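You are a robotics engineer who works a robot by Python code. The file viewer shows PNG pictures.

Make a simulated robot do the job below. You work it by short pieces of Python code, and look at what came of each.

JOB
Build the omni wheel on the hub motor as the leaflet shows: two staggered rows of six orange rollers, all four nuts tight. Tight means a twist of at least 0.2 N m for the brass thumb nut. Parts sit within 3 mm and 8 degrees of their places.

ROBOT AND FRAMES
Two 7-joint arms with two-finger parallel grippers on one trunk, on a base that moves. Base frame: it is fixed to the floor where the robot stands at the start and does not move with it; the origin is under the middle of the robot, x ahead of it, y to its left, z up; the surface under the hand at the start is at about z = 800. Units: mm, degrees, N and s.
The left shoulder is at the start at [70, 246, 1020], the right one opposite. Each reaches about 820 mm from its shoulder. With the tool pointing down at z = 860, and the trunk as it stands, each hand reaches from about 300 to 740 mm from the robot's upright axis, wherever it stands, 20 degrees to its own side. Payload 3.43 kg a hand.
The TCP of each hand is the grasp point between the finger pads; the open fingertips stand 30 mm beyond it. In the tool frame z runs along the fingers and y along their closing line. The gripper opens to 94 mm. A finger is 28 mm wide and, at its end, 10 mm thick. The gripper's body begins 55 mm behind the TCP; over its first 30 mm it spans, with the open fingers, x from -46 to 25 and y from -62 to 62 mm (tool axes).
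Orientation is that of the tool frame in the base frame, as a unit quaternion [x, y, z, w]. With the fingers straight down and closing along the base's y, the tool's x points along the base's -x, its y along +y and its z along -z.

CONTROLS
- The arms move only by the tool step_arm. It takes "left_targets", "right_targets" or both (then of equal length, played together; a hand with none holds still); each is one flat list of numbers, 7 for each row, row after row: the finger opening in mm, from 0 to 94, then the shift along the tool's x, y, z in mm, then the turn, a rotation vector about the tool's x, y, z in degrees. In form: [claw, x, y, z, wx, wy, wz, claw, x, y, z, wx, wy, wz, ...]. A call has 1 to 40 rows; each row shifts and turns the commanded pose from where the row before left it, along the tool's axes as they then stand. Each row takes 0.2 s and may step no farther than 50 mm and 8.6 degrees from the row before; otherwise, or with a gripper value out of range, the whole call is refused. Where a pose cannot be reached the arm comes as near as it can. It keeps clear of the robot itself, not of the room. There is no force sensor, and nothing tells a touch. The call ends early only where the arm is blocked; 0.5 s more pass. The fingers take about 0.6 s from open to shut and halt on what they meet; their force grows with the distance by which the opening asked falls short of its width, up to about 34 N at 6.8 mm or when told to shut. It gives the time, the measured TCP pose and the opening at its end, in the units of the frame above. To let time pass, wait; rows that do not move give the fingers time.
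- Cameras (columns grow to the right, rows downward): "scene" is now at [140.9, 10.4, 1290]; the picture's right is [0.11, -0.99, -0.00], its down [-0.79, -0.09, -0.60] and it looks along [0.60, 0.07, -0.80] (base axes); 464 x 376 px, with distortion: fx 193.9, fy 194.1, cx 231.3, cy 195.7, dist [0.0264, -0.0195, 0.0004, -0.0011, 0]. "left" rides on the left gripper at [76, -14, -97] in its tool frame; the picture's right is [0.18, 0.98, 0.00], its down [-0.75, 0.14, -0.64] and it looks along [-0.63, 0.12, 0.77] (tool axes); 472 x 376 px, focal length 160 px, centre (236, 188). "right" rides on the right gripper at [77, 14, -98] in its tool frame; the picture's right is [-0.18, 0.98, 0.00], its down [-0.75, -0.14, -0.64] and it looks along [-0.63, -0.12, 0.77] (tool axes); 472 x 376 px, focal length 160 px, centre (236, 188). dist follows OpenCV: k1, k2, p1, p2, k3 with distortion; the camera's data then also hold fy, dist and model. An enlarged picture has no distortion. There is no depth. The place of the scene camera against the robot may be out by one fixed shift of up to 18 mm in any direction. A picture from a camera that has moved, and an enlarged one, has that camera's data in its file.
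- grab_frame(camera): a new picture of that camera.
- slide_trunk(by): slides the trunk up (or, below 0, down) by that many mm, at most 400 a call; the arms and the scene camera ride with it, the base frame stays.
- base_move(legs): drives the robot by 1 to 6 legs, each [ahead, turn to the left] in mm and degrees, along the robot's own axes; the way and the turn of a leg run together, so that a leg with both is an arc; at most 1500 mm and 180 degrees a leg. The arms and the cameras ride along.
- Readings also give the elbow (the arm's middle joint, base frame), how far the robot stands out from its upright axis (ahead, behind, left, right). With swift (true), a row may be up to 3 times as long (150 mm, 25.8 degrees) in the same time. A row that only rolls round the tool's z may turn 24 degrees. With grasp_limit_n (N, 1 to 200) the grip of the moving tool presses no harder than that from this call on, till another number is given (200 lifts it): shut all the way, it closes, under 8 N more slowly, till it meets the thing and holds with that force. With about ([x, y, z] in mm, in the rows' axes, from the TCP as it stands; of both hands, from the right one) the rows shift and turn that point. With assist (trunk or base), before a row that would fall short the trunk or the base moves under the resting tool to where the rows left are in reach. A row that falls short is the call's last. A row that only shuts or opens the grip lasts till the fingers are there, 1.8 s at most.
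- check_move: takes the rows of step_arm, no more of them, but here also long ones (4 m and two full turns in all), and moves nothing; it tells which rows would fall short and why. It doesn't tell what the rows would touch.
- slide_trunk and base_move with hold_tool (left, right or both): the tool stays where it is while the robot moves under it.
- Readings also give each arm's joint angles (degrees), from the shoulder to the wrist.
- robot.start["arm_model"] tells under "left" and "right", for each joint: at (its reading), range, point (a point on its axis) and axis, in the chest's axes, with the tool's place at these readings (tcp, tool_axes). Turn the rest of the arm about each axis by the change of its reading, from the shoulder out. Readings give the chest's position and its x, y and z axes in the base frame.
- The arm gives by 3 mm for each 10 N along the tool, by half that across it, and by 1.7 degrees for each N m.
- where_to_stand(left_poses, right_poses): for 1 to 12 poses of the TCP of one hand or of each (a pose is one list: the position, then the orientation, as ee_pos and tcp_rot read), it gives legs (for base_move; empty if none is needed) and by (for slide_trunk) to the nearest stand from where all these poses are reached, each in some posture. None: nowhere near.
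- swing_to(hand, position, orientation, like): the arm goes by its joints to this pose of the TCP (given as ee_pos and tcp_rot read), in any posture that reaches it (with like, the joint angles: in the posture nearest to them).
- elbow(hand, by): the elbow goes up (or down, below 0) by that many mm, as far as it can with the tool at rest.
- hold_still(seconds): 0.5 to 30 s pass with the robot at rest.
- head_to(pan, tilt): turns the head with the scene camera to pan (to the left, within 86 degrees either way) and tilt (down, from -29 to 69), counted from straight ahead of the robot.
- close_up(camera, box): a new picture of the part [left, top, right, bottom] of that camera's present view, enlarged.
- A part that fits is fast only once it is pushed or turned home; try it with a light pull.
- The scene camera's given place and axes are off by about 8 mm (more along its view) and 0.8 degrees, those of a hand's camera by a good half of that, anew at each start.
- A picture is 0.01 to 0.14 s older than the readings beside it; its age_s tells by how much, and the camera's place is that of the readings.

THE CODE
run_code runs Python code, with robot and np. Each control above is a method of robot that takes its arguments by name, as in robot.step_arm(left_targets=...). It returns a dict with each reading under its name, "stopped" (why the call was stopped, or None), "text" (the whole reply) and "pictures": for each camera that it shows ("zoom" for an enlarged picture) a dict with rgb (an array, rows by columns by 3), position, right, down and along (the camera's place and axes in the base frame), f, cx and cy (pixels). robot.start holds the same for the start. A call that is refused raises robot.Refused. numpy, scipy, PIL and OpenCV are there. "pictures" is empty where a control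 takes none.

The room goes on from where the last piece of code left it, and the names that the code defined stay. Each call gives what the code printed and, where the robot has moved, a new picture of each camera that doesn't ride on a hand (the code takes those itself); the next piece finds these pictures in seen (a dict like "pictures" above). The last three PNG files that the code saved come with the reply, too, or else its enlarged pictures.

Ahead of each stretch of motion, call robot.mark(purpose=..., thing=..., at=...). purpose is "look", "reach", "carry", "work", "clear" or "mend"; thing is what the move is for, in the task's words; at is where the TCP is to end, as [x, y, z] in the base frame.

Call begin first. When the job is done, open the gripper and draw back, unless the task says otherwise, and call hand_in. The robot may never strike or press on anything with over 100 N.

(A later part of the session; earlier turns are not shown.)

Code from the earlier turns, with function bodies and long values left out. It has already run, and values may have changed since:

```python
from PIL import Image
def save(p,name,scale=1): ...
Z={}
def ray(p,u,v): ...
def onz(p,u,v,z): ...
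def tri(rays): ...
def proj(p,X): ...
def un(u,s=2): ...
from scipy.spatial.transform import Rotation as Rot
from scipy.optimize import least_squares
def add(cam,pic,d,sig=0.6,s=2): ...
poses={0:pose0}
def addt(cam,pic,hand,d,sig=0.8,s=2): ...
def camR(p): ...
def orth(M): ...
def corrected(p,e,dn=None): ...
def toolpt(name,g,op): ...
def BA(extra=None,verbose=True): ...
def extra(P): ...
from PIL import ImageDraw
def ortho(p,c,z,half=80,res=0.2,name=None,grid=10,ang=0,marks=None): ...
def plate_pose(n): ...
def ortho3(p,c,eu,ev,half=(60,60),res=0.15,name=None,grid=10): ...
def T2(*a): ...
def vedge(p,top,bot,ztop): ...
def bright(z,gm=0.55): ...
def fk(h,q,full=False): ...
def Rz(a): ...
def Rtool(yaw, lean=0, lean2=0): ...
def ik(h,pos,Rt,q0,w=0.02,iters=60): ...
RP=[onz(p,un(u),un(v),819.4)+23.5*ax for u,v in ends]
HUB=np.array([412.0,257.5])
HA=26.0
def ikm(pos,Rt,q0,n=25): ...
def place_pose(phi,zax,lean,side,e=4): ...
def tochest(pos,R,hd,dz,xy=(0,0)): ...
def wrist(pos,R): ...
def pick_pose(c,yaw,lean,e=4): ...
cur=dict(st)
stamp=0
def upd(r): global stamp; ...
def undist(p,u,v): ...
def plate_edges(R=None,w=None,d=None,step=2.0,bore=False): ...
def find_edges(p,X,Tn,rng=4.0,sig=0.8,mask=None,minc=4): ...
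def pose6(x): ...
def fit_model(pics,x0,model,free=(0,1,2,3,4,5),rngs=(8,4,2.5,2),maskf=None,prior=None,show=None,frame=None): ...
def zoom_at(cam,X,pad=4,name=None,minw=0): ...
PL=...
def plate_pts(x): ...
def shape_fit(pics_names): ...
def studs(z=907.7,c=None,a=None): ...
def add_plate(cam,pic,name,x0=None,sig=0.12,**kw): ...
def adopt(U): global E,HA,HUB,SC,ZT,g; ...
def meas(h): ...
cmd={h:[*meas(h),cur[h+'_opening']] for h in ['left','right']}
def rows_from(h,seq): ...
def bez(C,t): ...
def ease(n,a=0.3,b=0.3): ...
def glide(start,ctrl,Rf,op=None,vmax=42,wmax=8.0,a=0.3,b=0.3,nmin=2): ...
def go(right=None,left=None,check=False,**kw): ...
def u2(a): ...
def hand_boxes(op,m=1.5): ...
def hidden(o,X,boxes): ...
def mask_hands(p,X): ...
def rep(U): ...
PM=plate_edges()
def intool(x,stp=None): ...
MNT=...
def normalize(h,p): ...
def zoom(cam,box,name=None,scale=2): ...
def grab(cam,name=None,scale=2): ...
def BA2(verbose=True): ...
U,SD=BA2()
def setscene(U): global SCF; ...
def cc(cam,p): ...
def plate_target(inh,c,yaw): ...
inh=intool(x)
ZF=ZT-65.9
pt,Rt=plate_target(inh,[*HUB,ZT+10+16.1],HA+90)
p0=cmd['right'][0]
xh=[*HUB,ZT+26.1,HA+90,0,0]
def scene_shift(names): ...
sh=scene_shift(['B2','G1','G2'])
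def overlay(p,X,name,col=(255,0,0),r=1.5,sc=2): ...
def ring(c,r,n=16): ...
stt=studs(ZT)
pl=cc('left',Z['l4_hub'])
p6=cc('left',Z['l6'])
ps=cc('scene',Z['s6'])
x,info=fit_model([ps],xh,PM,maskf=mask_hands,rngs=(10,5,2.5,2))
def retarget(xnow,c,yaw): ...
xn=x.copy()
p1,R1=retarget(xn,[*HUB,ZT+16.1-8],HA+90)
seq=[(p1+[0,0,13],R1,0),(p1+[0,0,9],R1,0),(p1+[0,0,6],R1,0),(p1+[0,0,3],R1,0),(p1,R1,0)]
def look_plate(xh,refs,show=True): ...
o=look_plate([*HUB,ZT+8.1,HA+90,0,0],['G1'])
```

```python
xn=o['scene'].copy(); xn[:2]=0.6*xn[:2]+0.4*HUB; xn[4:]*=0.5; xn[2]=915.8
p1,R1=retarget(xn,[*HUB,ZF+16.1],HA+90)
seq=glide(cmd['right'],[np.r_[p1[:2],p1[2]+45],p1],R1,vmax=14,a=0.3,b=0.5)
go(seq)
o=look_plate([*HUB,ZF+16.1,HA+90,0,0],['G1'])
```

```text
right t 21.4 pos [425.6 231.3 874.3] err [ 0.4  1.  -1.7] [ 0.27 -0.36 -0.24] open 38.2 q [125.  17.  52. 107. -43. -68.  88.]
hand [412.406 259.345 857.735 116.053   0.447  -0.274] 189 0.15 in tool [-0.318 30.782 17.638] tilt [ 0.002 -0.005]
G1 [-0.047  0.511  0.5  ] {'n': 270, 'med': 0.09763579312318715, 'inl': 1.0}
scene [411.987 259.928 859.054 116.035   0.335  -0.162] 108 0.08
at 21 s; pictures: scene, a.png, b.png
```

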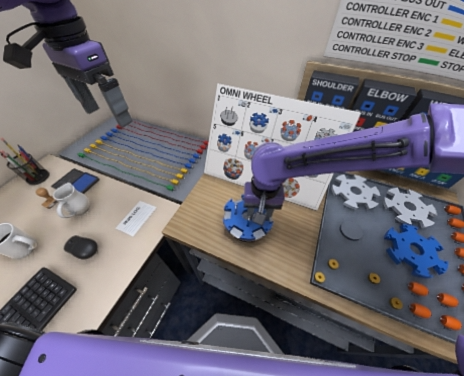

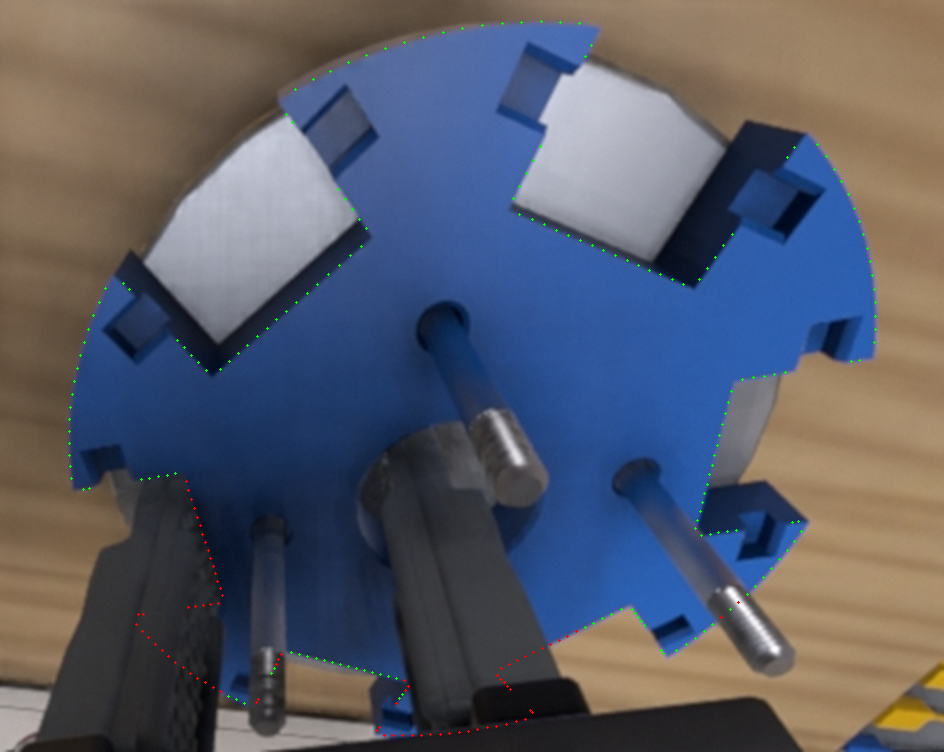

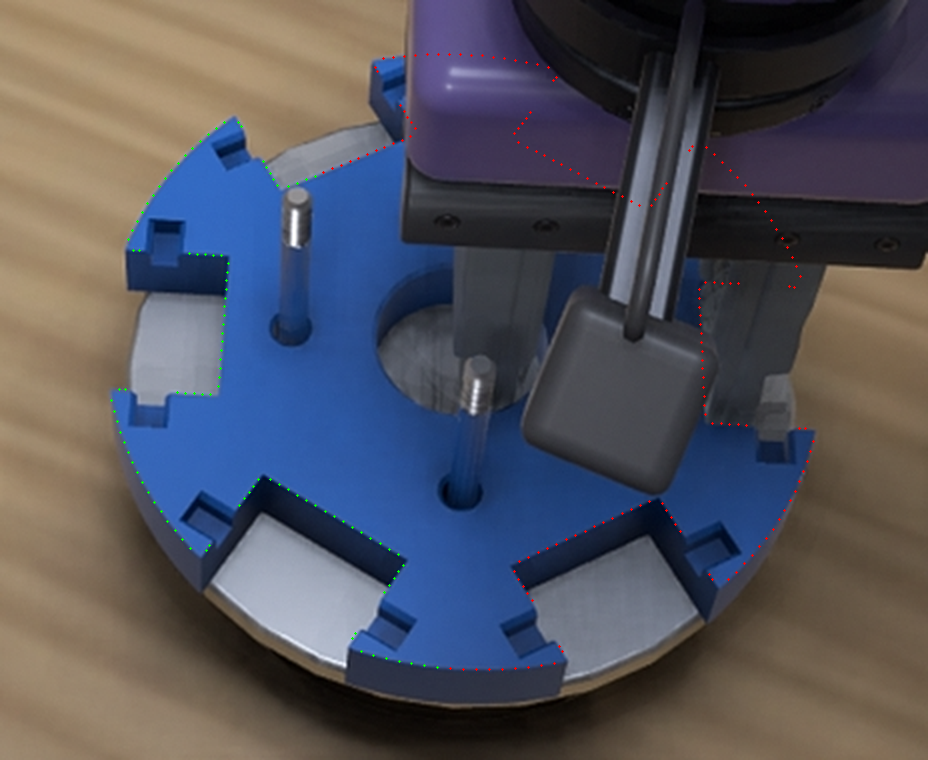

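```python
RG=dict(r0=13.0,re=10.5,h=16.0)
def rframe(x):
    return np.array(x[:3]),Rz(x[3])@Rot.from_euler('y',x[4],degrees=True).as_matrix()
def roller_edges(o,G,th=None):
    """o: camera in the roller's frame; returns descriptors (s fraction, theta, kind)"""
    r0,re,h=G; k=(r0-re)/h**2; rho=np.hypot(o[1],o[2]); t0=np.arctan2(o[2],o[1]); D=[]
    def lim(s): return np.arccos(np.clip((r0-k*s*s+2*k*s*(s-o[0]))/rho,-1,1))
    for f in np.linspace(-.9,.9,19):
        for sg in(-1,1): D.append((f,t0+sg*lim(f*h),0))
    for f in(-1,1):
        a=lim(f*h); facing=(o[0]-f*h)*f>0
        ang=np.linspace(a+.15,2*np.pi-a-.15,22) if facing else np.linspace(-a+.15,a-.15,22)
        for t in ang:
            if facing or abs(t)>0.0: D.append((f,t0+t,1))
    return np.array(D)
def roller_pts(D,G):
    r0,re,h=G; f,t,kind=D.T; r=r0-(r0-re)*f*f; dr=-2*(r0-re)*f/h
    X=np.stack([f*h,r*np.cos(t),r*np.sin(t)],1)
    Tn=np.where(kind[:,None]==0,np.stack([np.ones_like(f),dr*np.cos(t),dr*np.sin(t)],1),np.stack([0*f,-np.sin(t),np.cos(t)],1))
    return X,Tn
def orange(p):
    im=p['rgb'].astype(float); v=np.clip((im[...,0]-im[...,2]),0,None)
    return {**p,'rgb':np.repeat(v[...,None],3,-1)/1.7}
def fit_roller(pics,x0,free=(0,1,2,3,4),shape=False,rngs=(12,6,3,2),maskf=None,show=None,prior=None,frame=None):
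    x=np.r_[np.array(x0,float)[:5],RG['r0'],RG['re'],RG['h']]; x00=x.copy(); free=list(free)+([5,6,7] if shape else []); po=[orange(p) for p in pics]
    def fr(x):
        t,R=rframe(x)
        return (t,R) if frame is None else (frame[0]+frame[1]@t,frame[1]@R)
    for rg in rngs:
        t,R=fr(x); F=[]
        for p in po:
            D=roller_edges(R.T@(p['position']-t),x[5:]); X,Tn=roller_pts(D,x[5:]); X=X@R.T+t
            F.append((D,*find_edges(p,X,Tn@R.T,rg,mask=None if maskf is None else maskf(p,X),minc=5)))
        def res(y):
            xx=x.copy(); xx[free]=y; t,R=fr(xx)
            r=[((proj(p,roller_pts(D,xx[5:])[0]@R.T+t)-q)*n).sum(1)[ok] for p,(D,q,n,ok) in zip(po,F)]
            if prior is not None: r.append((xx-x00)[:5]/np.array(prior)*0.5)
            return np.concatenate(r)
        s=least_squares(res,x[free],loss='cauchy',f_scale=max(0.3,rg/5)); x[free]=s.x
    info=dict(n=len(s.fun),med=round(float(np.median(np.abs(s.fun))),3))
    if show:
        p=pics[0]; D,q,n,ok=F[0]; t,R=fr(x); I=Image.fromarray(p['rgb'].astype(np.uint8)); I=I.resize((I.width*2,I.height*2),Image.LANCZOS); d=ImageDraw.Draw(I)
        for (u,v),o_ in zip(proj(p,roller_pts(D,x[5:])[0]@R.T+t),ok):
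            u,v=2*u+.5,2*v+.5; d.ellipse([u-1.2,v-1.2,u+1.2,v+1.2],fill=(0,255,0) if o_ else (0,0,255))
        I.save(show)
    return (x if shape else x[:5]),info
def ba_cam(c,p):
    """camera as the joint fit has it, in the present base frame"""
    key=(c,p['stamp']); d=U['D'][key]; rv=lambda w:Rot.from_rotvec(np.radians(w)).as_matrix()
    if c=='scene': C=rv(d[3:])@camR(p); o=p['position']+d[:3]
    else:
        t,R,_=poses[p['stamp']][c]; R=rv(d[3:])@R; C=R@MNT[c][1]; o=t+d[:3]+R@MNT[c][0]
    o=o+C@U['E'][c][:3]; C=C@rv(U['E'][c][3:])
    if p['stamp'] in U['S']:
        s=U['S'][p['stamp']]; o=Rz(-s[2])@(o-[s[0],s[1],0]); C=Rz(-s[2])@C
    return {**p,'position':o,'right':C[:,0],'down':C[:,1],'along':C[:,2]}
pa,pb=ba_cam('scene',Z['s_r1']),ba_cam('right',Z['r_r1'])
for i in [0,1,3,4]:
    print(i,*fit_roller([pa,pb] if i else [pb,pa],[*RP[i],96,0],shape=True,show={0:'a.png',1:'b.png'}.get(i)))
```

```text
0 [ 401.488 -199.395  817.773   95.47     1.606   12.996   10.282   15.605] {'n': 161, 'med': 0.548}
1 [ 408.285 -266.298  817.765   95.946    1.243   13.052   10.058   15.989] {'n': 163, 'med': 0.363}
3 [ 452.481 -194.16   818.571   96.641   -1.482   12.945   10.335   15.796] {'n': 159, 'med': 0.348}
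4 [ 459.684 -261.01   817.966   94.847    1.673   13.117    9.981   16.068] {'n': 151, 'med': 0.264}
at 21 s; pictures: a.png, b.png
```

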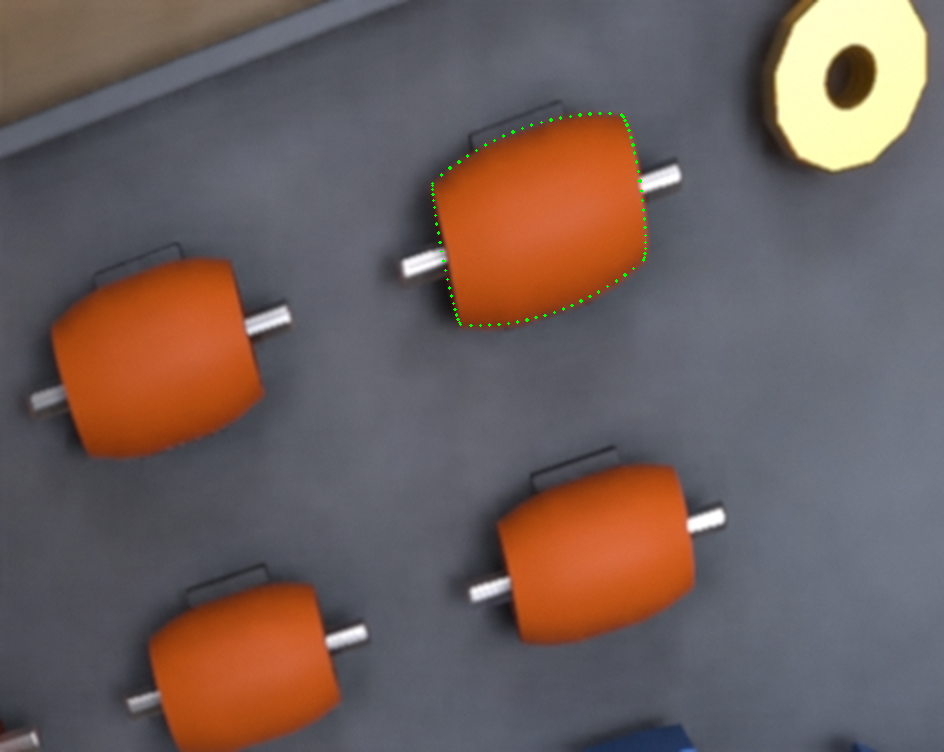

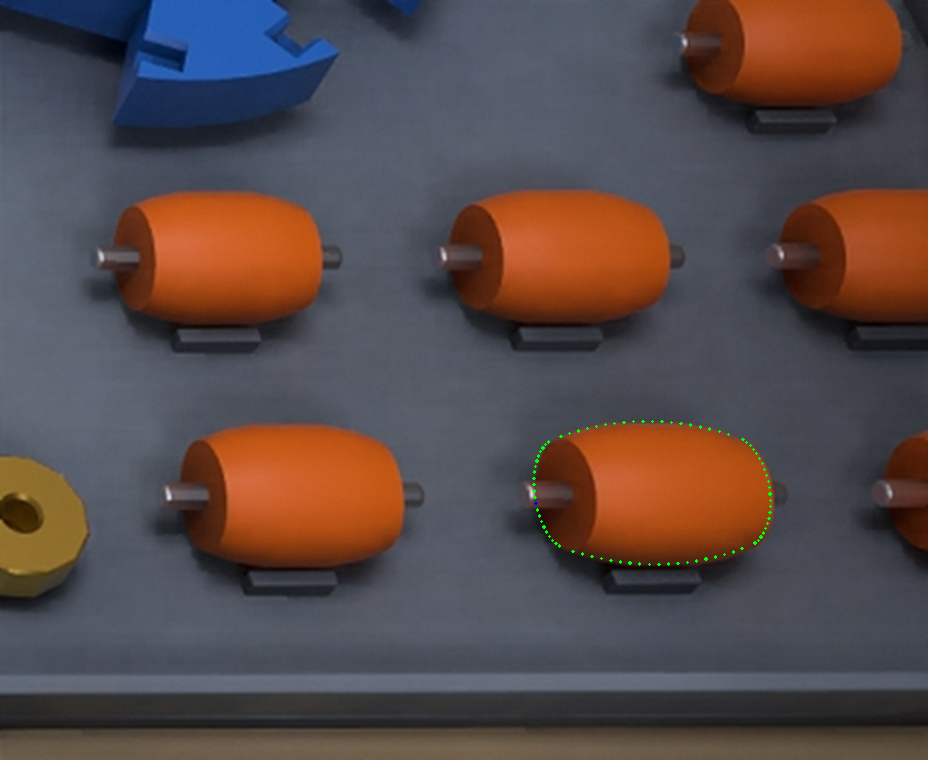

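```python
RG.update(r0=13.0,re=10.2,h=16.0)
RP=[np.array(r_)+[0.8,1.0,-0.9] for r_ in RP]
RYAW=96.0
def chain(*segs):
    out=[]
    for s in segs: out+=s
    return out
def path_pts(Pts,Rfun,op,vmax=42,wmax=8.0,a=0.25,b=0.3,start=None,vfun=None):
    """smooth path along a polyline whose corners are rounded; Rfun(s) and op(s) by the share of the way"""
    p0,R0,o0=start or cmd['right']; Q=[np.array(p0,float)]+[np.array(p,float) for p in Pts]
    seg=[]
    # quadratic B-spline through the control polygon
    K=[Q[0]]+[(Q[i]+Q[i+1])/2 for i in range(1,len(Q)-2)]+[Q[-1]]
    if len(Q)==2: seg=[bez(Q,t) for t in np.linspace(0,1,100)]
    else:
        for i in range(1,len(Q)-1): seg+=[bez([K[i-1],Q[i],K[i]],t) for t in np.linspace(0,1,60)[(1 if i>1 else 0):]]
    Pp=np.array(seg); L=np.r_[0,np.cumsum(np.linalg.norm(np.diff(Pp,axis=0),axis=1))]; S_=L/L[-1]
    Rs=[Rfun(s,L[-1]) for s in S_]; An=np.degrees([Rot.from_matrix(x.T@y).magnitude() for x,y in zip(Rs[:-1],Rs[1:])])
    v=np.array([vfun(l,L[-1]) for l in L[1:]]) if vfun else vmax
    cst=np.r_[0,np.cumsum(np.maximum(np.maximum(np.diff(L)/v,An/wmax),1e-9))]
    n=int(np.ceil(cst[-1])); ss=np.interp(np.arange(1,n+1)/n*cst[-1],cst,S_)
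    return [(np.array([np.interp(s,S_,Pp[:,k]) for k in range(3)]),Rfun(s,L[-1]),op(s*L[-1]) if callable(op) else op) for s in ss]
def vprof(v0=10,v1=8,vmax=44,acc=9):
    return lambda l,L:min(vmax,np.sqrt(v0*v0+2*acc*l),np.sqrt(v1*v1+2*acc*max(L-l,0)*0.8))
def blendR(y0,l0,y1,l1,d0,d1,Rs=None):
    """yaw and lean change between d0 mm after the start and d1 mm before the end; Rs: exact start orientation"""
    Rs=cmd['right'][1] if Rs is None else Rs; w0=Rot.from_matrix(Rtool(y0,l0).T@Rs).as_rotvec()
    def f(s,L):
        t=np.clip((s*L-d0)/(L-d0-d1),0,1); t=0.65*t+0.35*t*t*(3-2*t)
        return Rtool(y0+(y1-y0)*t,l0+(l1-l0)*t)@Rot.from_rotvec(w0*(1-t)).as_matrix()
    return f
def show_path(seq):
    print(' '.join(str(np.round(p).astype(int)) for p,_,_ in seq))
p0,R0,_=cmd['right']
pp,Rp=pick_pose(RP[3],RYAW,0); ph=pp+[0,0,32]
seq=[(p0,R0,48)]+path_pts([p0+[0,0,105],[470,130,985],[500,-90,970],ph+[0,0,65],ph],blendR(HA,0,RYAW,0,75,20),lambda l:48 if l<100 else 38,vfun=vprof())
show_path(seq)
r=go(seq,check=True)
```

```text
[425 230 876] [425 230 891] [426 228 915] [429 221 946] [439 199 977] [455 161 983] [467 120 983] [476  78 981] [483  36 979] [488  -6 976] [491 -48 972] [489 -91 966] [ 481 -131  958] [ 467 -163  946] [ 458 -183  925] [ 454 -191  903] [ 453 -194  887] [ 453 -194  876]
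18 rows: every row is in reach
at 21 s; pictures: scene
```

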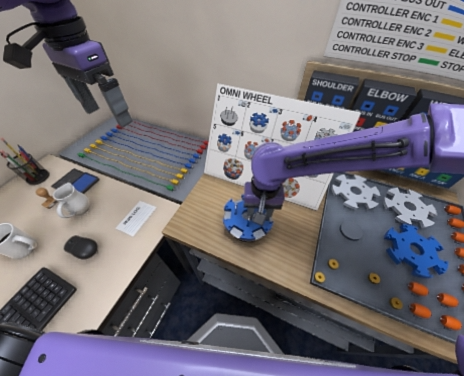

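```python
seq=[(p0,R0,48)]+path_pts([p0+[0,0,30],p0+[0,0,100],[470,130,980],[500,-90,960],ph+[0,0,55],ph],blendR(HA,0,RYAW,0,70,20),lambda l:48 if l<100 else 38,vfun=vprof())
robot.mark(purpose='clear',thing='blue plate',at=list(map(float,p0+[0,0,70])))
robot.mark(purpose='reach',thing='orange roller',at=list(map(float,pp)))
go(seq)
def roller_box(c,yaw): return np.array([np.array(c)+s*24*u2(yaw)+t*15*u2(yaw+90)+[0,0,k*13] for s in(-1,1) for t in(-1,1) for k in(-1,1)])
grab('right','c.png')
zr=zoom_at('right',roller_box(RP[3],RYAW),minw=80)
x,info=fit_roller([cc('right',zr)],[*RP[3],RYAW,0],rngs=(24,12,6,3,2),maskf=mask_hands,show='a.png'); print(x,info,intool([*x[:3],0,0,0])[0])
Z['r_R3']=zr
PL['S1']=[*HUB,ZF+16.1,HA+90,0,0]
def mask_studs(p,X):
    ok=mask_hands(p,X); o=p['position']
    for s in studs(ZT):
        D=X-o; t=((s[:2]-o[:2])@D[:,:2].T)/(D[:,:2]**2).sum(1); Q=o+np.clip(t,0,1)[:,None]*D
        t2=(ZT-o[2])/D[:,2]; Q2=o+np.clip(np.maximum(t,t2),0,1)[:,None]*D
        ok&=~(np.linalg.norm(Q2[:,:2]-s[:2],axis=1)<4.2)
    return ok
sh=scene_shift(['G1'])
Z['s_S1']=zoom_at('scene',np.r_[plate_pts(PL['S1']),studs(ZT)]); ps=cc('scene',Z['s_S1']); ps['position']=ps['position']+sh
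x,info=fit_model([ps],PL['S1'],PM,maskf=mask_studs,show='b.png'); print(x,info)
```

```text
right t 25.8 pos [ 450.2 -191.2  875.5] err [-2.4  2.8 -1. ] [ 0.09 -0.24 -0.41] open 38.2 q [ 134.  126.   55.  137.  -51. -140.   -2.]
[ 451.561 -194.462  817.13    95.978   -0.529] {'n': 78, 'med': 0.28} [ 3.395 -0.593 57.842]
G1 [-0.202  0.186  0.086] {'n': 270, 'med': 0.08801962811026345, 'inl': 1.0}
[412.414 260.208 857.064 116.012  -0.     -0.025] {'n': 261, 'med': 0.08840412153428115, 'inl': 1.0}
at 26 s; pictures: scene, c.png, a.png, b.png
```

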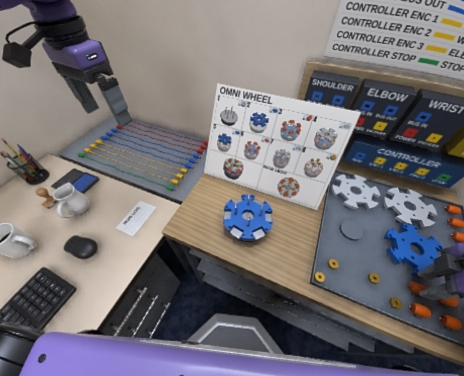

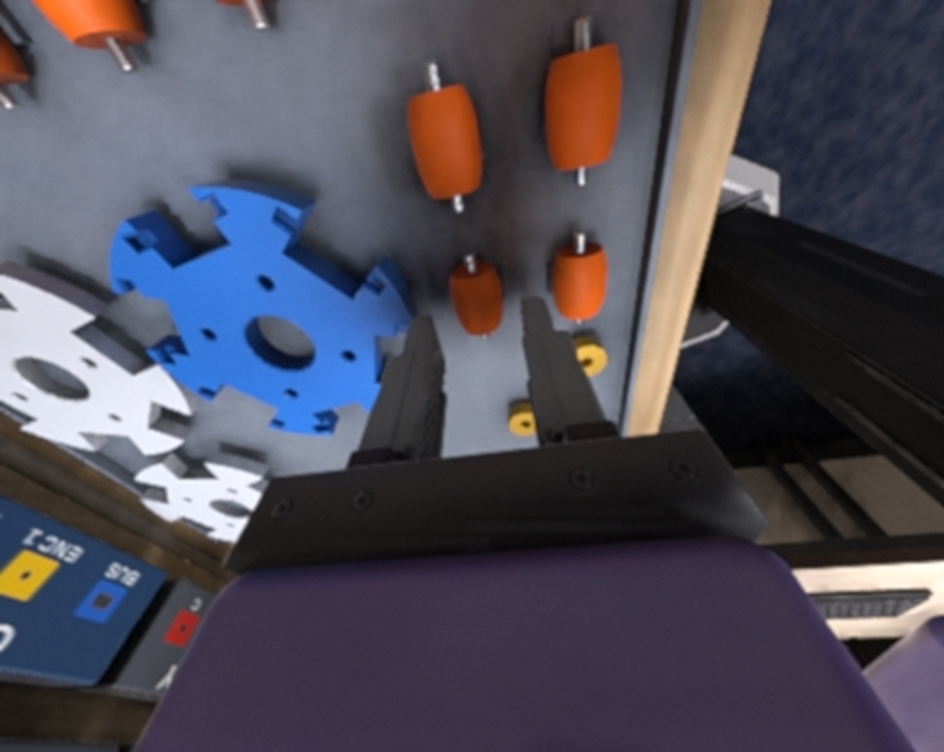

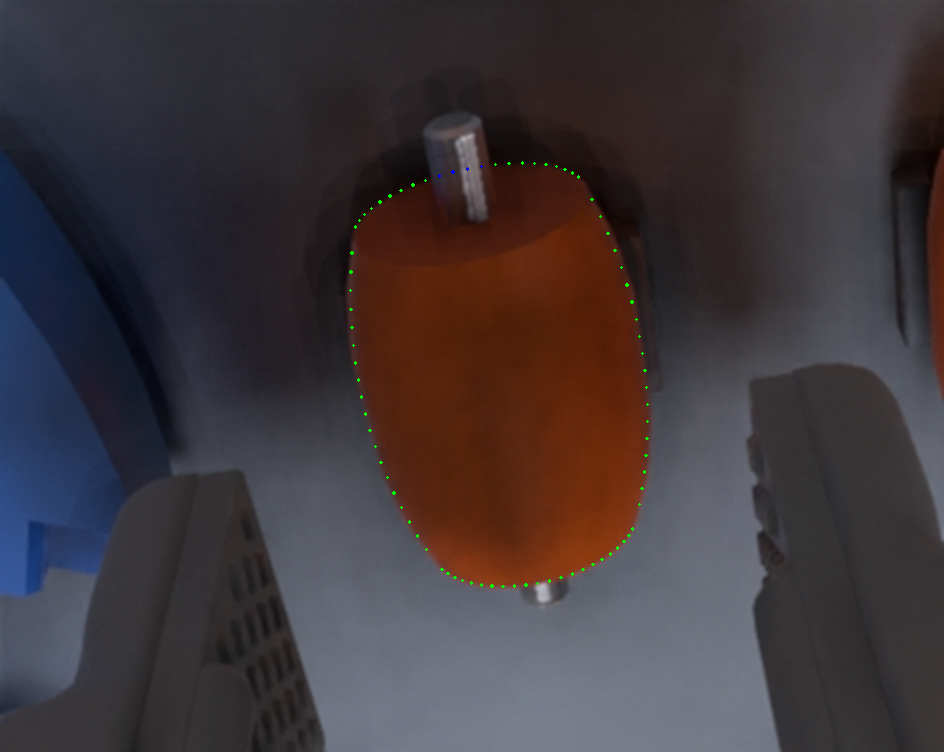

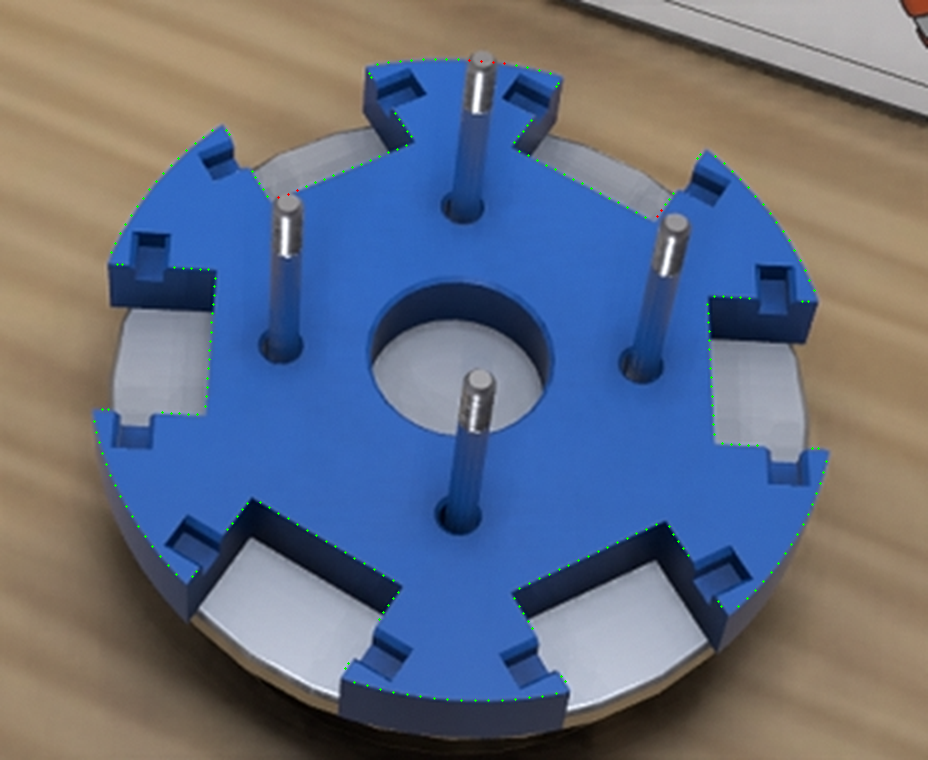

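```python
Z['r9_B2']=zoom_at('right',plate_pts(PL['B2']))
xb=add_plate('right',Z['r9_B2'],'B2',maskf=mask_hands,rngs=(20,10,5,2.5,2)); print(PL['B2'])
for i in [0,1,4]:
    z=zoom_at('right',roller_box(RP[i],RYAW),minw=80); x,info=fit_roller([cc('right',z)],[*RP[i],RYAW,0],rngs=(24,12,6,3,2),maskf=mask_hands); print(i,x,info)
r=robot.check_move(right_targets=[38,0,0,32,0,0,0]); print(r['text'])
q=np.array(cur['right_joint angles']); pf,Rf=fk('right',q); Cx=np.array(cur['chest axes']).T
print('fk',Cx@pf+cur['chest position'],cur['right_ee_pos'],poses[stamp]['right'][0],cur['right_elbow'],cur['chest position'])
```

```text
right 9 B2 [ 559.156 -183.22   830.078  -16.081    0.021   -0.027] {'n': 224, 'med': 0.148022916483946, 'inl': 0.9910714285714286} True
[np.float64(560.3244559192688), np.float64(-183.42832510359554), np.float64(831.1529702000829), np.float64(-16.10603341276549), 0, 0]
0 [ 399.984 -199.769  817.218   96.731    0.308] {'n': 74, 'med': 0.285}
1 [ 406.871 -266.338  817.174   95.817    0.265] {'n': 82, 'med': 0.315}
4 [ 458.437 -260.945  817.451   95.972   -0.159] {'n': 82, 'med': 0.237}
every row is in reach
fk [ 450.342 -190.681  875.338] [450.2, -191.2, 875.5] [ 450.374 -191.145  874.967] [186.7, -375.6, 961.5] [11.4, 88.4, 1080.0]
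at 26 s; pictures: scene, 156_zoom.png, 158_zoom.png, 160_zoom.png
```

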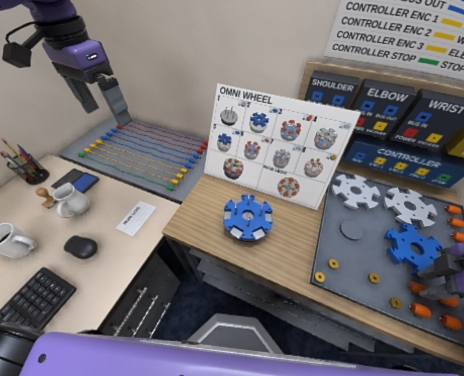

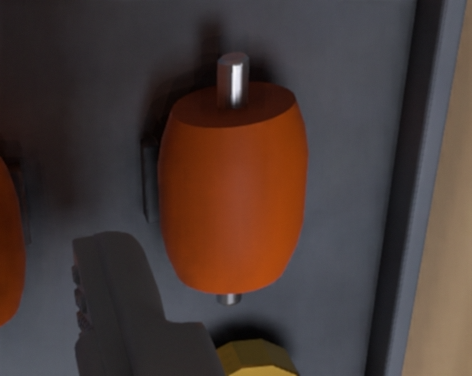

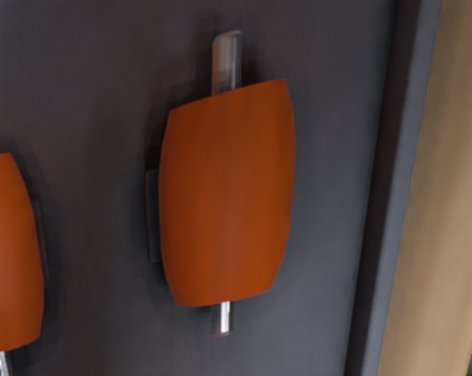

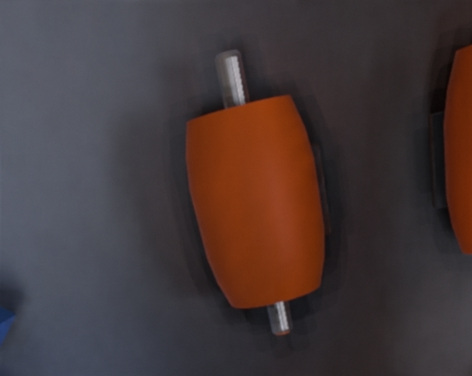

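```python
x,info=fit_roller([cc('right',Z['r_R3'])],[*RP[3],RYAW,0],rngs=(24,12,6,3,2),maskf=mask_hands)
v=intool([*x[:3],0,0,0])[0]; p0,R0,_=cmd['right']; p1=p0+R0@(v-[0,0,26]); print(p0,p1)
seq=[(p0+(p1-p0)*[s**0.5,s**0.5,s],R0,38) for s in (0.25,0.6,0.87,1)]+[(p1,R0,0)]
go(seq,grasp_limit_n=15)
def held_roller(show='a.png',x0=None):
    t,R,_=poses[stamp]['right']; c=t+R@[0,0,26]
    pts=np.array([t+R@[a,b,26+d] for a in(-25,25) for b in(-20,20) for d in(-13,13)])
    z=zoom_at('right',pts,minw=80); t,R,_=poses[stamp]['right']
    x,info=fit_roller([cc('right',z)],[0,0,26,0,0] if x0 is None else x0,frame=(t,R),rngs=(24,12,6,3,2),maskf=mask_roller,show=show); return x,info,z
def mask_roller(p,X):
    t,R,op=poses[p['stamp']]['right']; o=R.T@(p['position']-t); B=[]
    for s in(-1,1):
        y0,y1=sorted([s*(op/2-0.3),s*(op/2+16)]); B.append((np.array([-15,y0,-55]),np.array([15,y1,31])))
        y0,y1=sorted([s*(op/2-1.5),s*(op/2+16)]); B.append((np.array([-15,y0,-55]),np.array([15,y1,4])))
    return ~hidden(o,(X-t)@R,B)
x,info,z=held_roller(); print(x,info)
```

```text
[ 452.578 -194.038  876.5  ] [ 453.523 -197.352  844.658]
right t 28.0 pos [ 452.7 -196.4  843.5] err [-0.8  1.  -1.2] [ 0.09 -0.24 -0.41] open 24.0 q [ 136.  131.   48.  136.  -60. -138.   -7.]
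[-2.058 -0.1   25.809  0.031 -0.223] {'n': 46, 'med': 0.096}
at 28 s; pictures: scene, a.png
```

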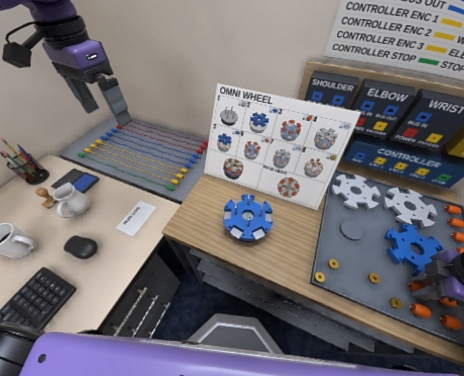

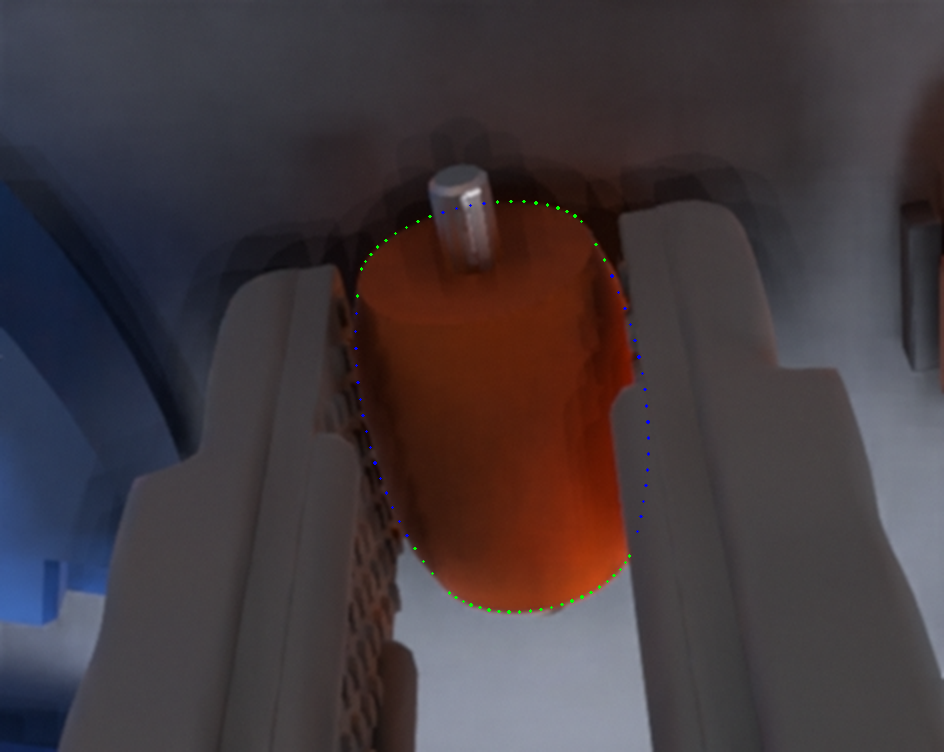

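```python
PL['S1']=[412.41,260.2,857.1,116.01,0,0]
RAX=64.3
state=dict(yaw=RYAW,lean=0)
def notch_pose(S,phi,yaw,lean,dz,rin):
    """tool pose with the held roller (rin, in the tool) dz above the top of plate S in the notch at phi"""
    R=Rtool(yaw,lean); c=np.array(S[:3])+RAX*u2(phi)+[0,0,dz]
    return c-R@np.array(rin[:3]),R
def side_of(phi,yaw): return 1 if np.cos(np.radians(yaw+90-phi))>0 else -1
def carry_path(S,phi,yaw,L,rin,via):
    lean=L*side_of(phi,yaw); ph,Rh=notch_pose(S,phi,yaw,lean,16,rin); p0=cmd['right'][0]; out=u2(phi)
    pts=[p0+[0,0,15],p0+[0,0,60]]+via+[ph+[0,0,14],ph]
    seq=path_pts(pts,blendR(state['yaw'],state['lean'],yaw,lean,25,45),0,vfun=vprof(v0=9,v1=4,acc=8))
    return seq,ph,lean
rin=x.copy(); phi=PL['S1'][3]+180; yaw=phi+90-360
ph,_=notch_pose(PL['S1'],phi,yaw,-25,16,rin)
seq,ph,lean=carry_path(PL['S1'],phi,yaw,25,rin,[[500,-80,945],ph+[6,-20,55]])
show_path(seq); go(seq,check=True)
robot.mark(purpose='carry',thing='orange roller',at=list(map(float,ph-[0,0,17])))
go(seq); state.update(yaw=yaw,lean=lean)
def mask_work(p,X):
    ok=mask_studs(p,X)
    for c in SEATED+([HELD] if HELD is not None else []):
        c0,a=c; o=p['position']; D=X-o; Dn=D/np.linalg.norm(D,axis=1)[:,None]
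        for s in(-9,0,9):
            w=c0+s*a-o; t=Dn@w; d=np.sqrt(np.maximum(w@w-t*t,0)); ok&=~(d<15)
        for s in(-21,21):
            w=c0+s*a-o; t=Dn@w; d=np.sqrt(np.maximum(w@w-t*t,0)); ok&=~(d<4)
    return ok
SEATED=[]; HELD=None
def look_notch(S,phi,rin,show=True,held=True):
    global HELD
    xr,info,z=held_roller(show='a.png' if show else None,x0=rin)
    t,R,_=poses[stamp]['right']; cr,Rr=rframe(xr); cw=t+R@cr; aw=R@Rr[:,0]; HELD=(cw,aw)
    zp=zoom_at('right',plate_pts(S)); xp,ip=fit_model([cc('right',zp)],S,PM,maskf=mask_work,rngs=(20,10,5,2.5,2),show='b.png' if show else None); HELD=None
    c,Rp=pose6(xp); N=Rp@Rz(phi-S[3]); v=N.T@(cw-c); a=N.T@aw; a*=np.sign(a[1])
    print('roller in tool',xr.round(2),info,'| plate',xp.round(2),ip['n'],round(ip['med'],2))
    print('roller in notch: radial %.2f along %.2f up %.2f | yaw %.2f pitch %.2f'%(v[0],v[1],v[2],-np.degrees(a[0]),np.degrees(a[2])))
    return dict(v=v,a=a,N=N,xr=xr,xp=xp,cw=cw,zp=zp)
o=look_notch(PL['S1'],phi,rin)
zoom_at('scene',np.r_[plate_pts(PL['S1']),studs(ZT)],name='c.png');
```

```text
[ 454 -197  857] [ 454 -197  877] [ 457 -187  900] [ 468 -160  917] [ 482 -123  929] [487 -86 937] [487 -49 942] [484 -13 946] [479  23 948] [472  60 949] [464  99 948] [457 134 947] [451 162 942] [447 182 931] [444 189 915] [444 191 903] [444 192 897]
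17 rows: every row is in reach
right t 31.9 pos [442.4 193.4 896.8] err [-1.1  1.6  0.3] [-0.06 -0.28 -0.26] open 24.0 q [116.  46.  60. 117. -48. -60.  72.]
roller in tool [-2.75 -0.22 26.74  0.23 -0.75] {'n': 44, 'med': 0.144} | plate [411.44 260.24 857.48 116.01   0.04   0.05] 169 0.1
roller in notch: radial 62.28 along 1.82 up 15.31 | yaw -0.74 pitch 0.76
at 32 s; pictures: scene, a.png, b.png, c.png
```

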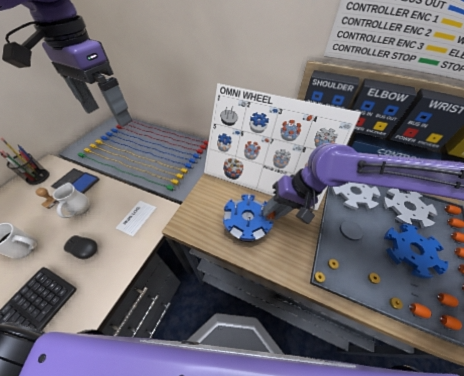

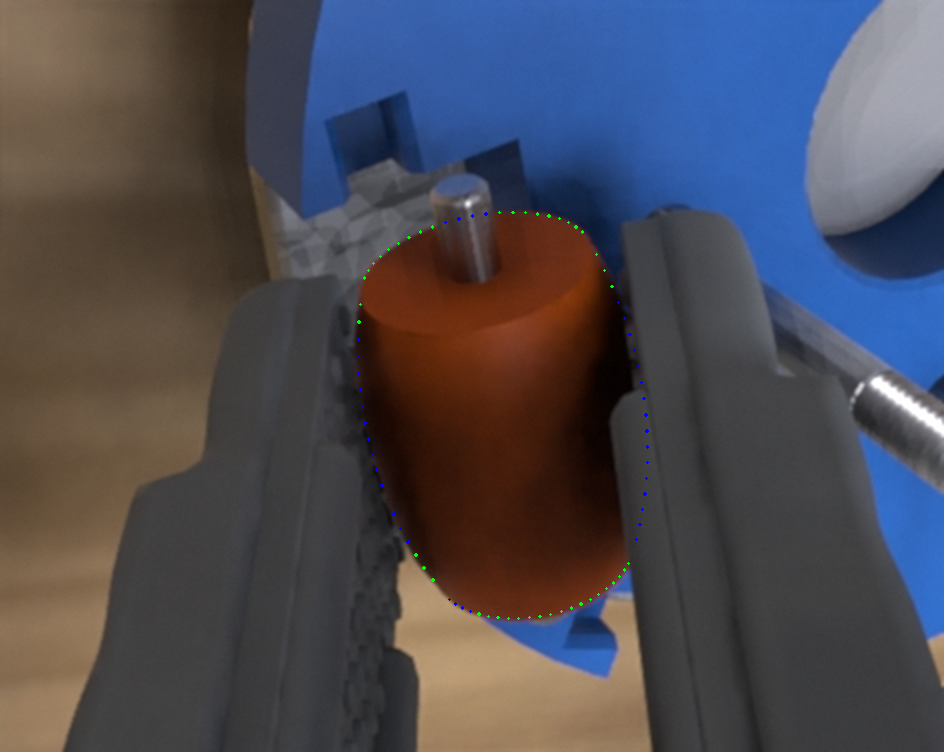

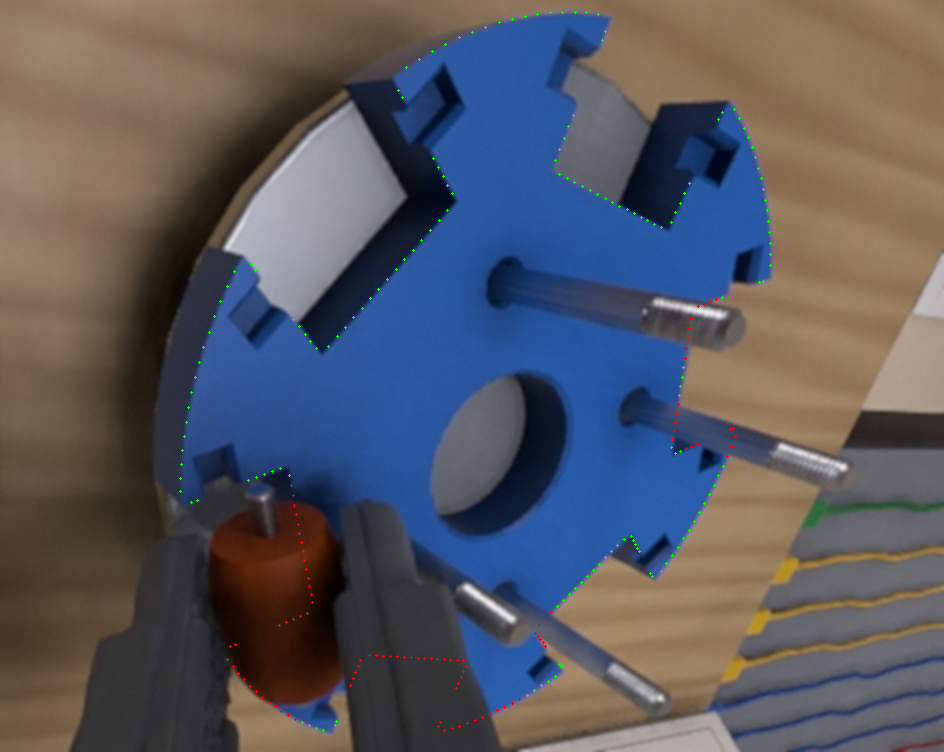

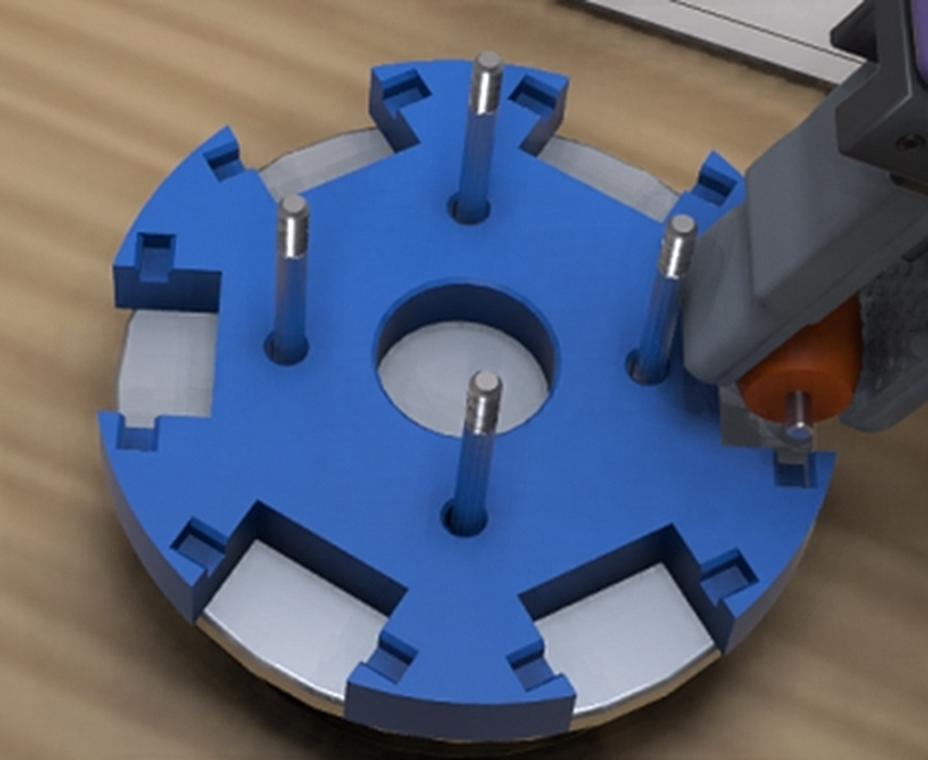

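```python
def orange(p):
    im=p['rgb'].astype(float); v=(im[...,0]-im[...,2])
    return {**p,'rgb':np.stack([v/1.2,im[...,0]*0.5,im[...,0]*0.0],-1)}
def roller_edges(o,G,th=None):
    r0,re,h=G; k=(r0-re)/h**2; rho=np.hypot(o[1],o[2]); t0=np.arctan2(o[2],o[1]); D=[]
    def lim(s): return np.arccos(np.clip((r0-k*s*s+2*k*s*(s-o[0]))/rho,-1,1))
    for f in np.linspace(-.9,.9,19):
        for sg in(-1,1): D.append((f,t0+sg*lim(f*h),0))
    for f in(-1,1):
        a=lim(f*h); facing=(o[0]-f*h)*f>0
        if facing:
            ang=[t for t in np.linspace(a+.15,2*np.pi-a-.15,30) if abs(t-np.pi)>0.33]
            if abs(o[0]-f*h)>0.15*rho: ang+=list(np.linspace(-a+.3,a-.3,18))
        else: ang=np.linspace(-a+.15,a-.15,26)
        for t in ang: D.append((f,t0+t,1))
    return np.array(D)
def fit_held(zz,x0,show=None,**kw):
    t,R,_=poses[zz['stamp']]['right']
    return fit_roller([cc('right',zz)],x0,frame=(t,R),maskf=mask_roller,show=show,**{'rngs':(12,6,3,2),**kw})
zh=held_roller(show=None,x0=rin)[2]
print(fit_held(z,rin,'b.png'),fit_held(zh,rin,'a.png'))
print(fit_held(z,rin,free=(0,1,3,4),shape=False),fit_held(zh,rin,free=(0,1,3,4)))
xx,ii=fit_roller([cc('right',Z['r_R3'])],[*RP[3],RYAW,0],rngs=(24,12,6,3,2),maskf=mask_hands,show='c.png'); print(xx,ii)
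xx,ii=fit_roller([cc('right',Z['r_R3'])],xx,rngs=(6,3,2),maskf=mask_hands,free=(0,1,3,4),shape=True); print(xx,ii)
```

```text
(array([-1.902, -0.114, 25.496, -0.064,  0.561]), {'n': 58, 'med': 0.168}) (array([-1.89 , -0.006, 25.238,  0.453,  1.565]), {'n': 59, 'med': 0.266})
(array([-2.079, -0.154, 25.809, -0.271, -0.219]), {'n': 59, 'med': 0.096}) (array([-2.201, -0.038, 25.809,  0.169, -0.277]), {'n': 60, 'med': 0.256})
[ 451.548 -194.468  817.216   95.733    0.229] {'n': 93, 'med': 0.186}
[ 451.566 -194.494  817.216   95.846   -0.09    13.276   10.307   15.912] {'n': 95, 'med': 0.147}
at 32 s; pictures: b.png, a.png, c.png
```

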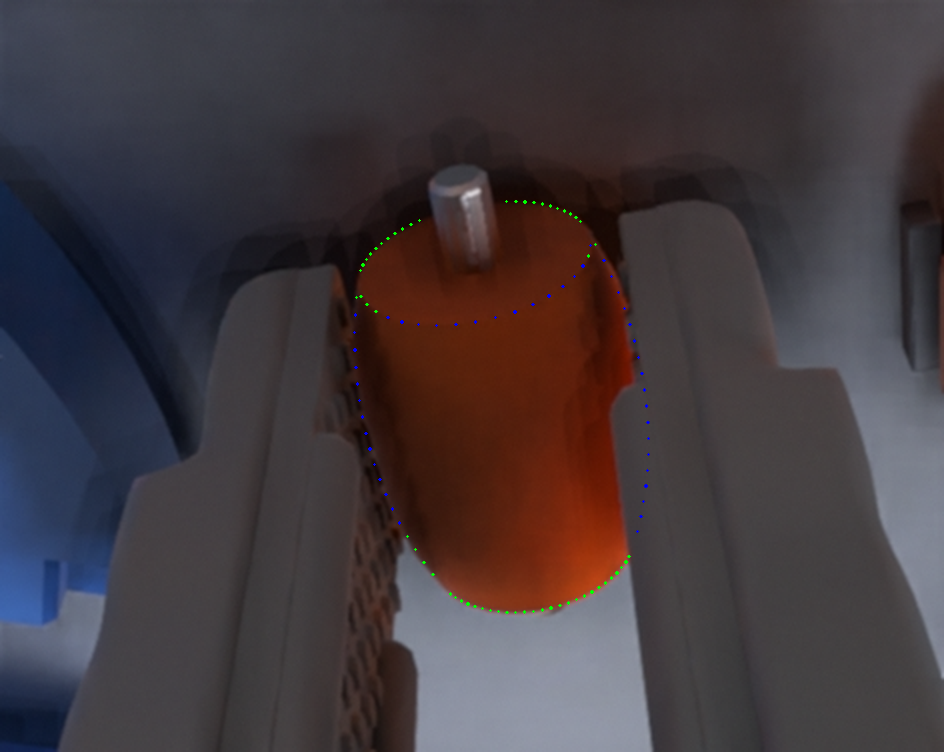

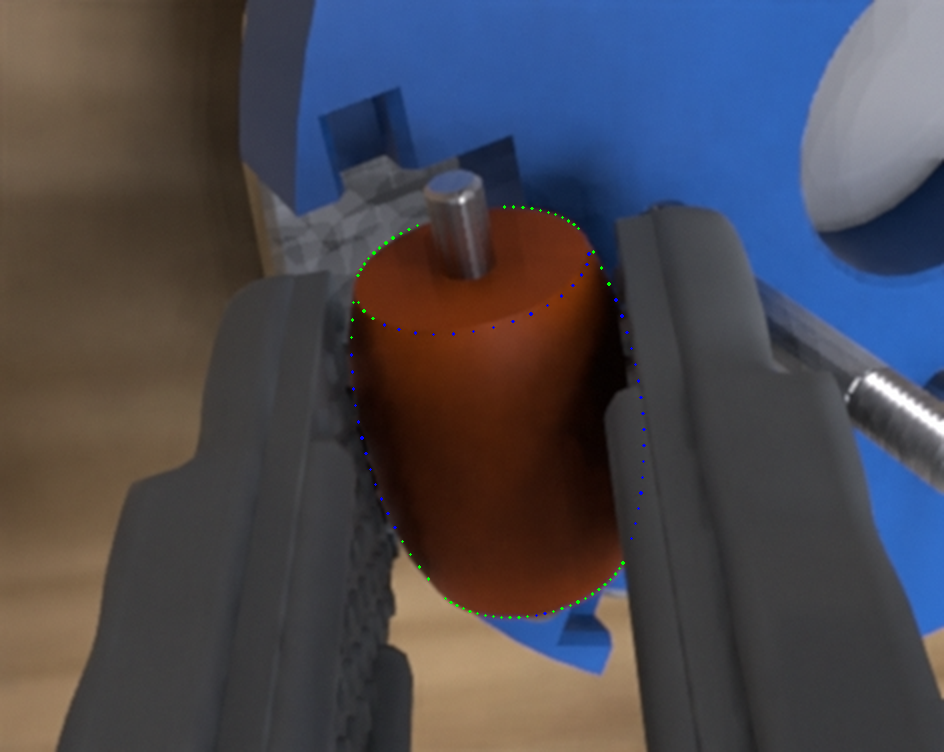

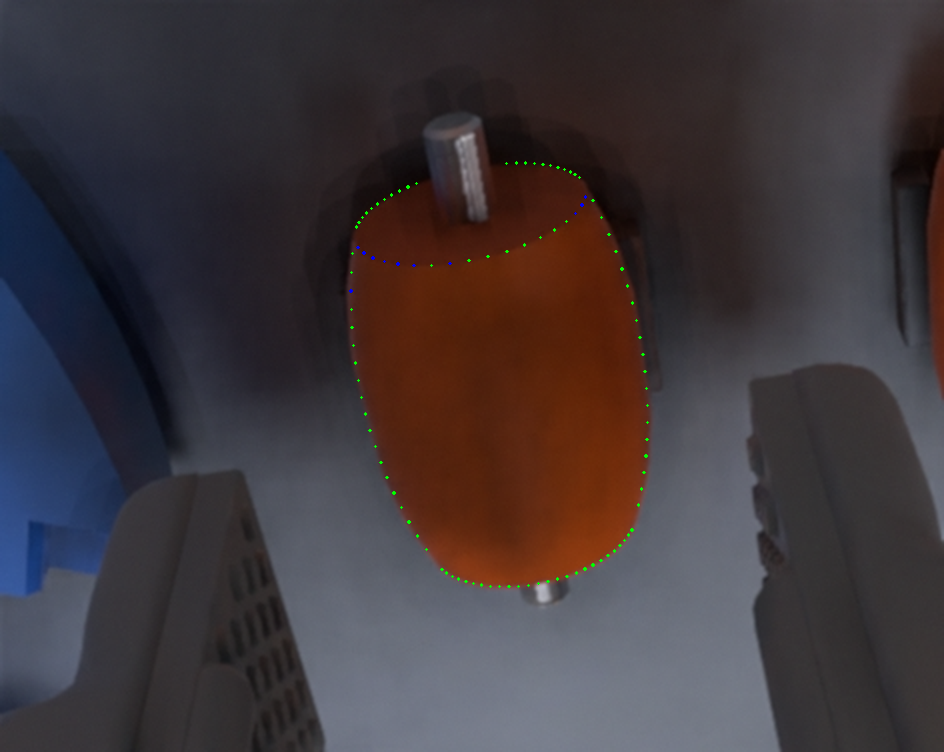

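```python
def held_roller(show='a.png',x0=None,first=False):
    t,R,_=poses[stamp]['right']; 
    z=zoom('right',[200,133,280,197]); x0=[0,0,26,0,0] if x0 is None else x0
    if first: x,info=fit_held(z,x0,show,rngs=(24,12,6,3,2),prior=[5,1,3,1,0.05])
    else: x,info=fit_held(z,x0,show,free=(0,1,3,4),prior=[5,1,3,1,0.5])
    return x,info,z
rin,_=fit_held(z,[0,0,26,0,0],rngs=(24,12,6,3,2),prior=[5,1,3,1,0.05]); print(rin)
o=look_notch(PL['S1'],phi,rin,show=False)
def nudge(o,up,gain=1.0):
    d=np.array([RAX,0,up])-o['v']; d[:2]*=gain; return o['N']@d
p0,R0,_=cmd['right']; d=nudge(o,11.5)
go([(p0+d*[1,1,0.5],R0,0),(p0+d,R0,0)])
o=look_notch(PL['S1'],phi,rin)
```

```text
[-1.98  -0.128 25.644 -0.147  0.005]
roller in tool [-2.14 -0.03 25.64  0.13 -0.17] {'n': 65, 'med': 0.198} | plate [411.44 260.24 857.48 116.01   0.04   0.05] 169 0.11
roller in notch: radial 62.56 along 1.21 up 16.38 | yaw -0.41 pitch 0.28
right t 32.8 pos [441.2 190.8 891.2] err [-2.   1.1 -0.4] [ 0.03 -0.15 -0.25] open 24.0 q [115.  47.  60. 117. -49. -59.  72.]
roller in tool [-2.15 -0.07 25.64 -0.11 -0.07] {'n': 67, 'med': 0.142} | plate [411.47 261.09 857.44 116.01   0.05   0.08] 167 0.1
roller in notch: radial 65.25 along -0.64 up 11.03 | yaw -0.12 pitch 0.25
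at 33 s; pictures: scene, a.png, b.png
```

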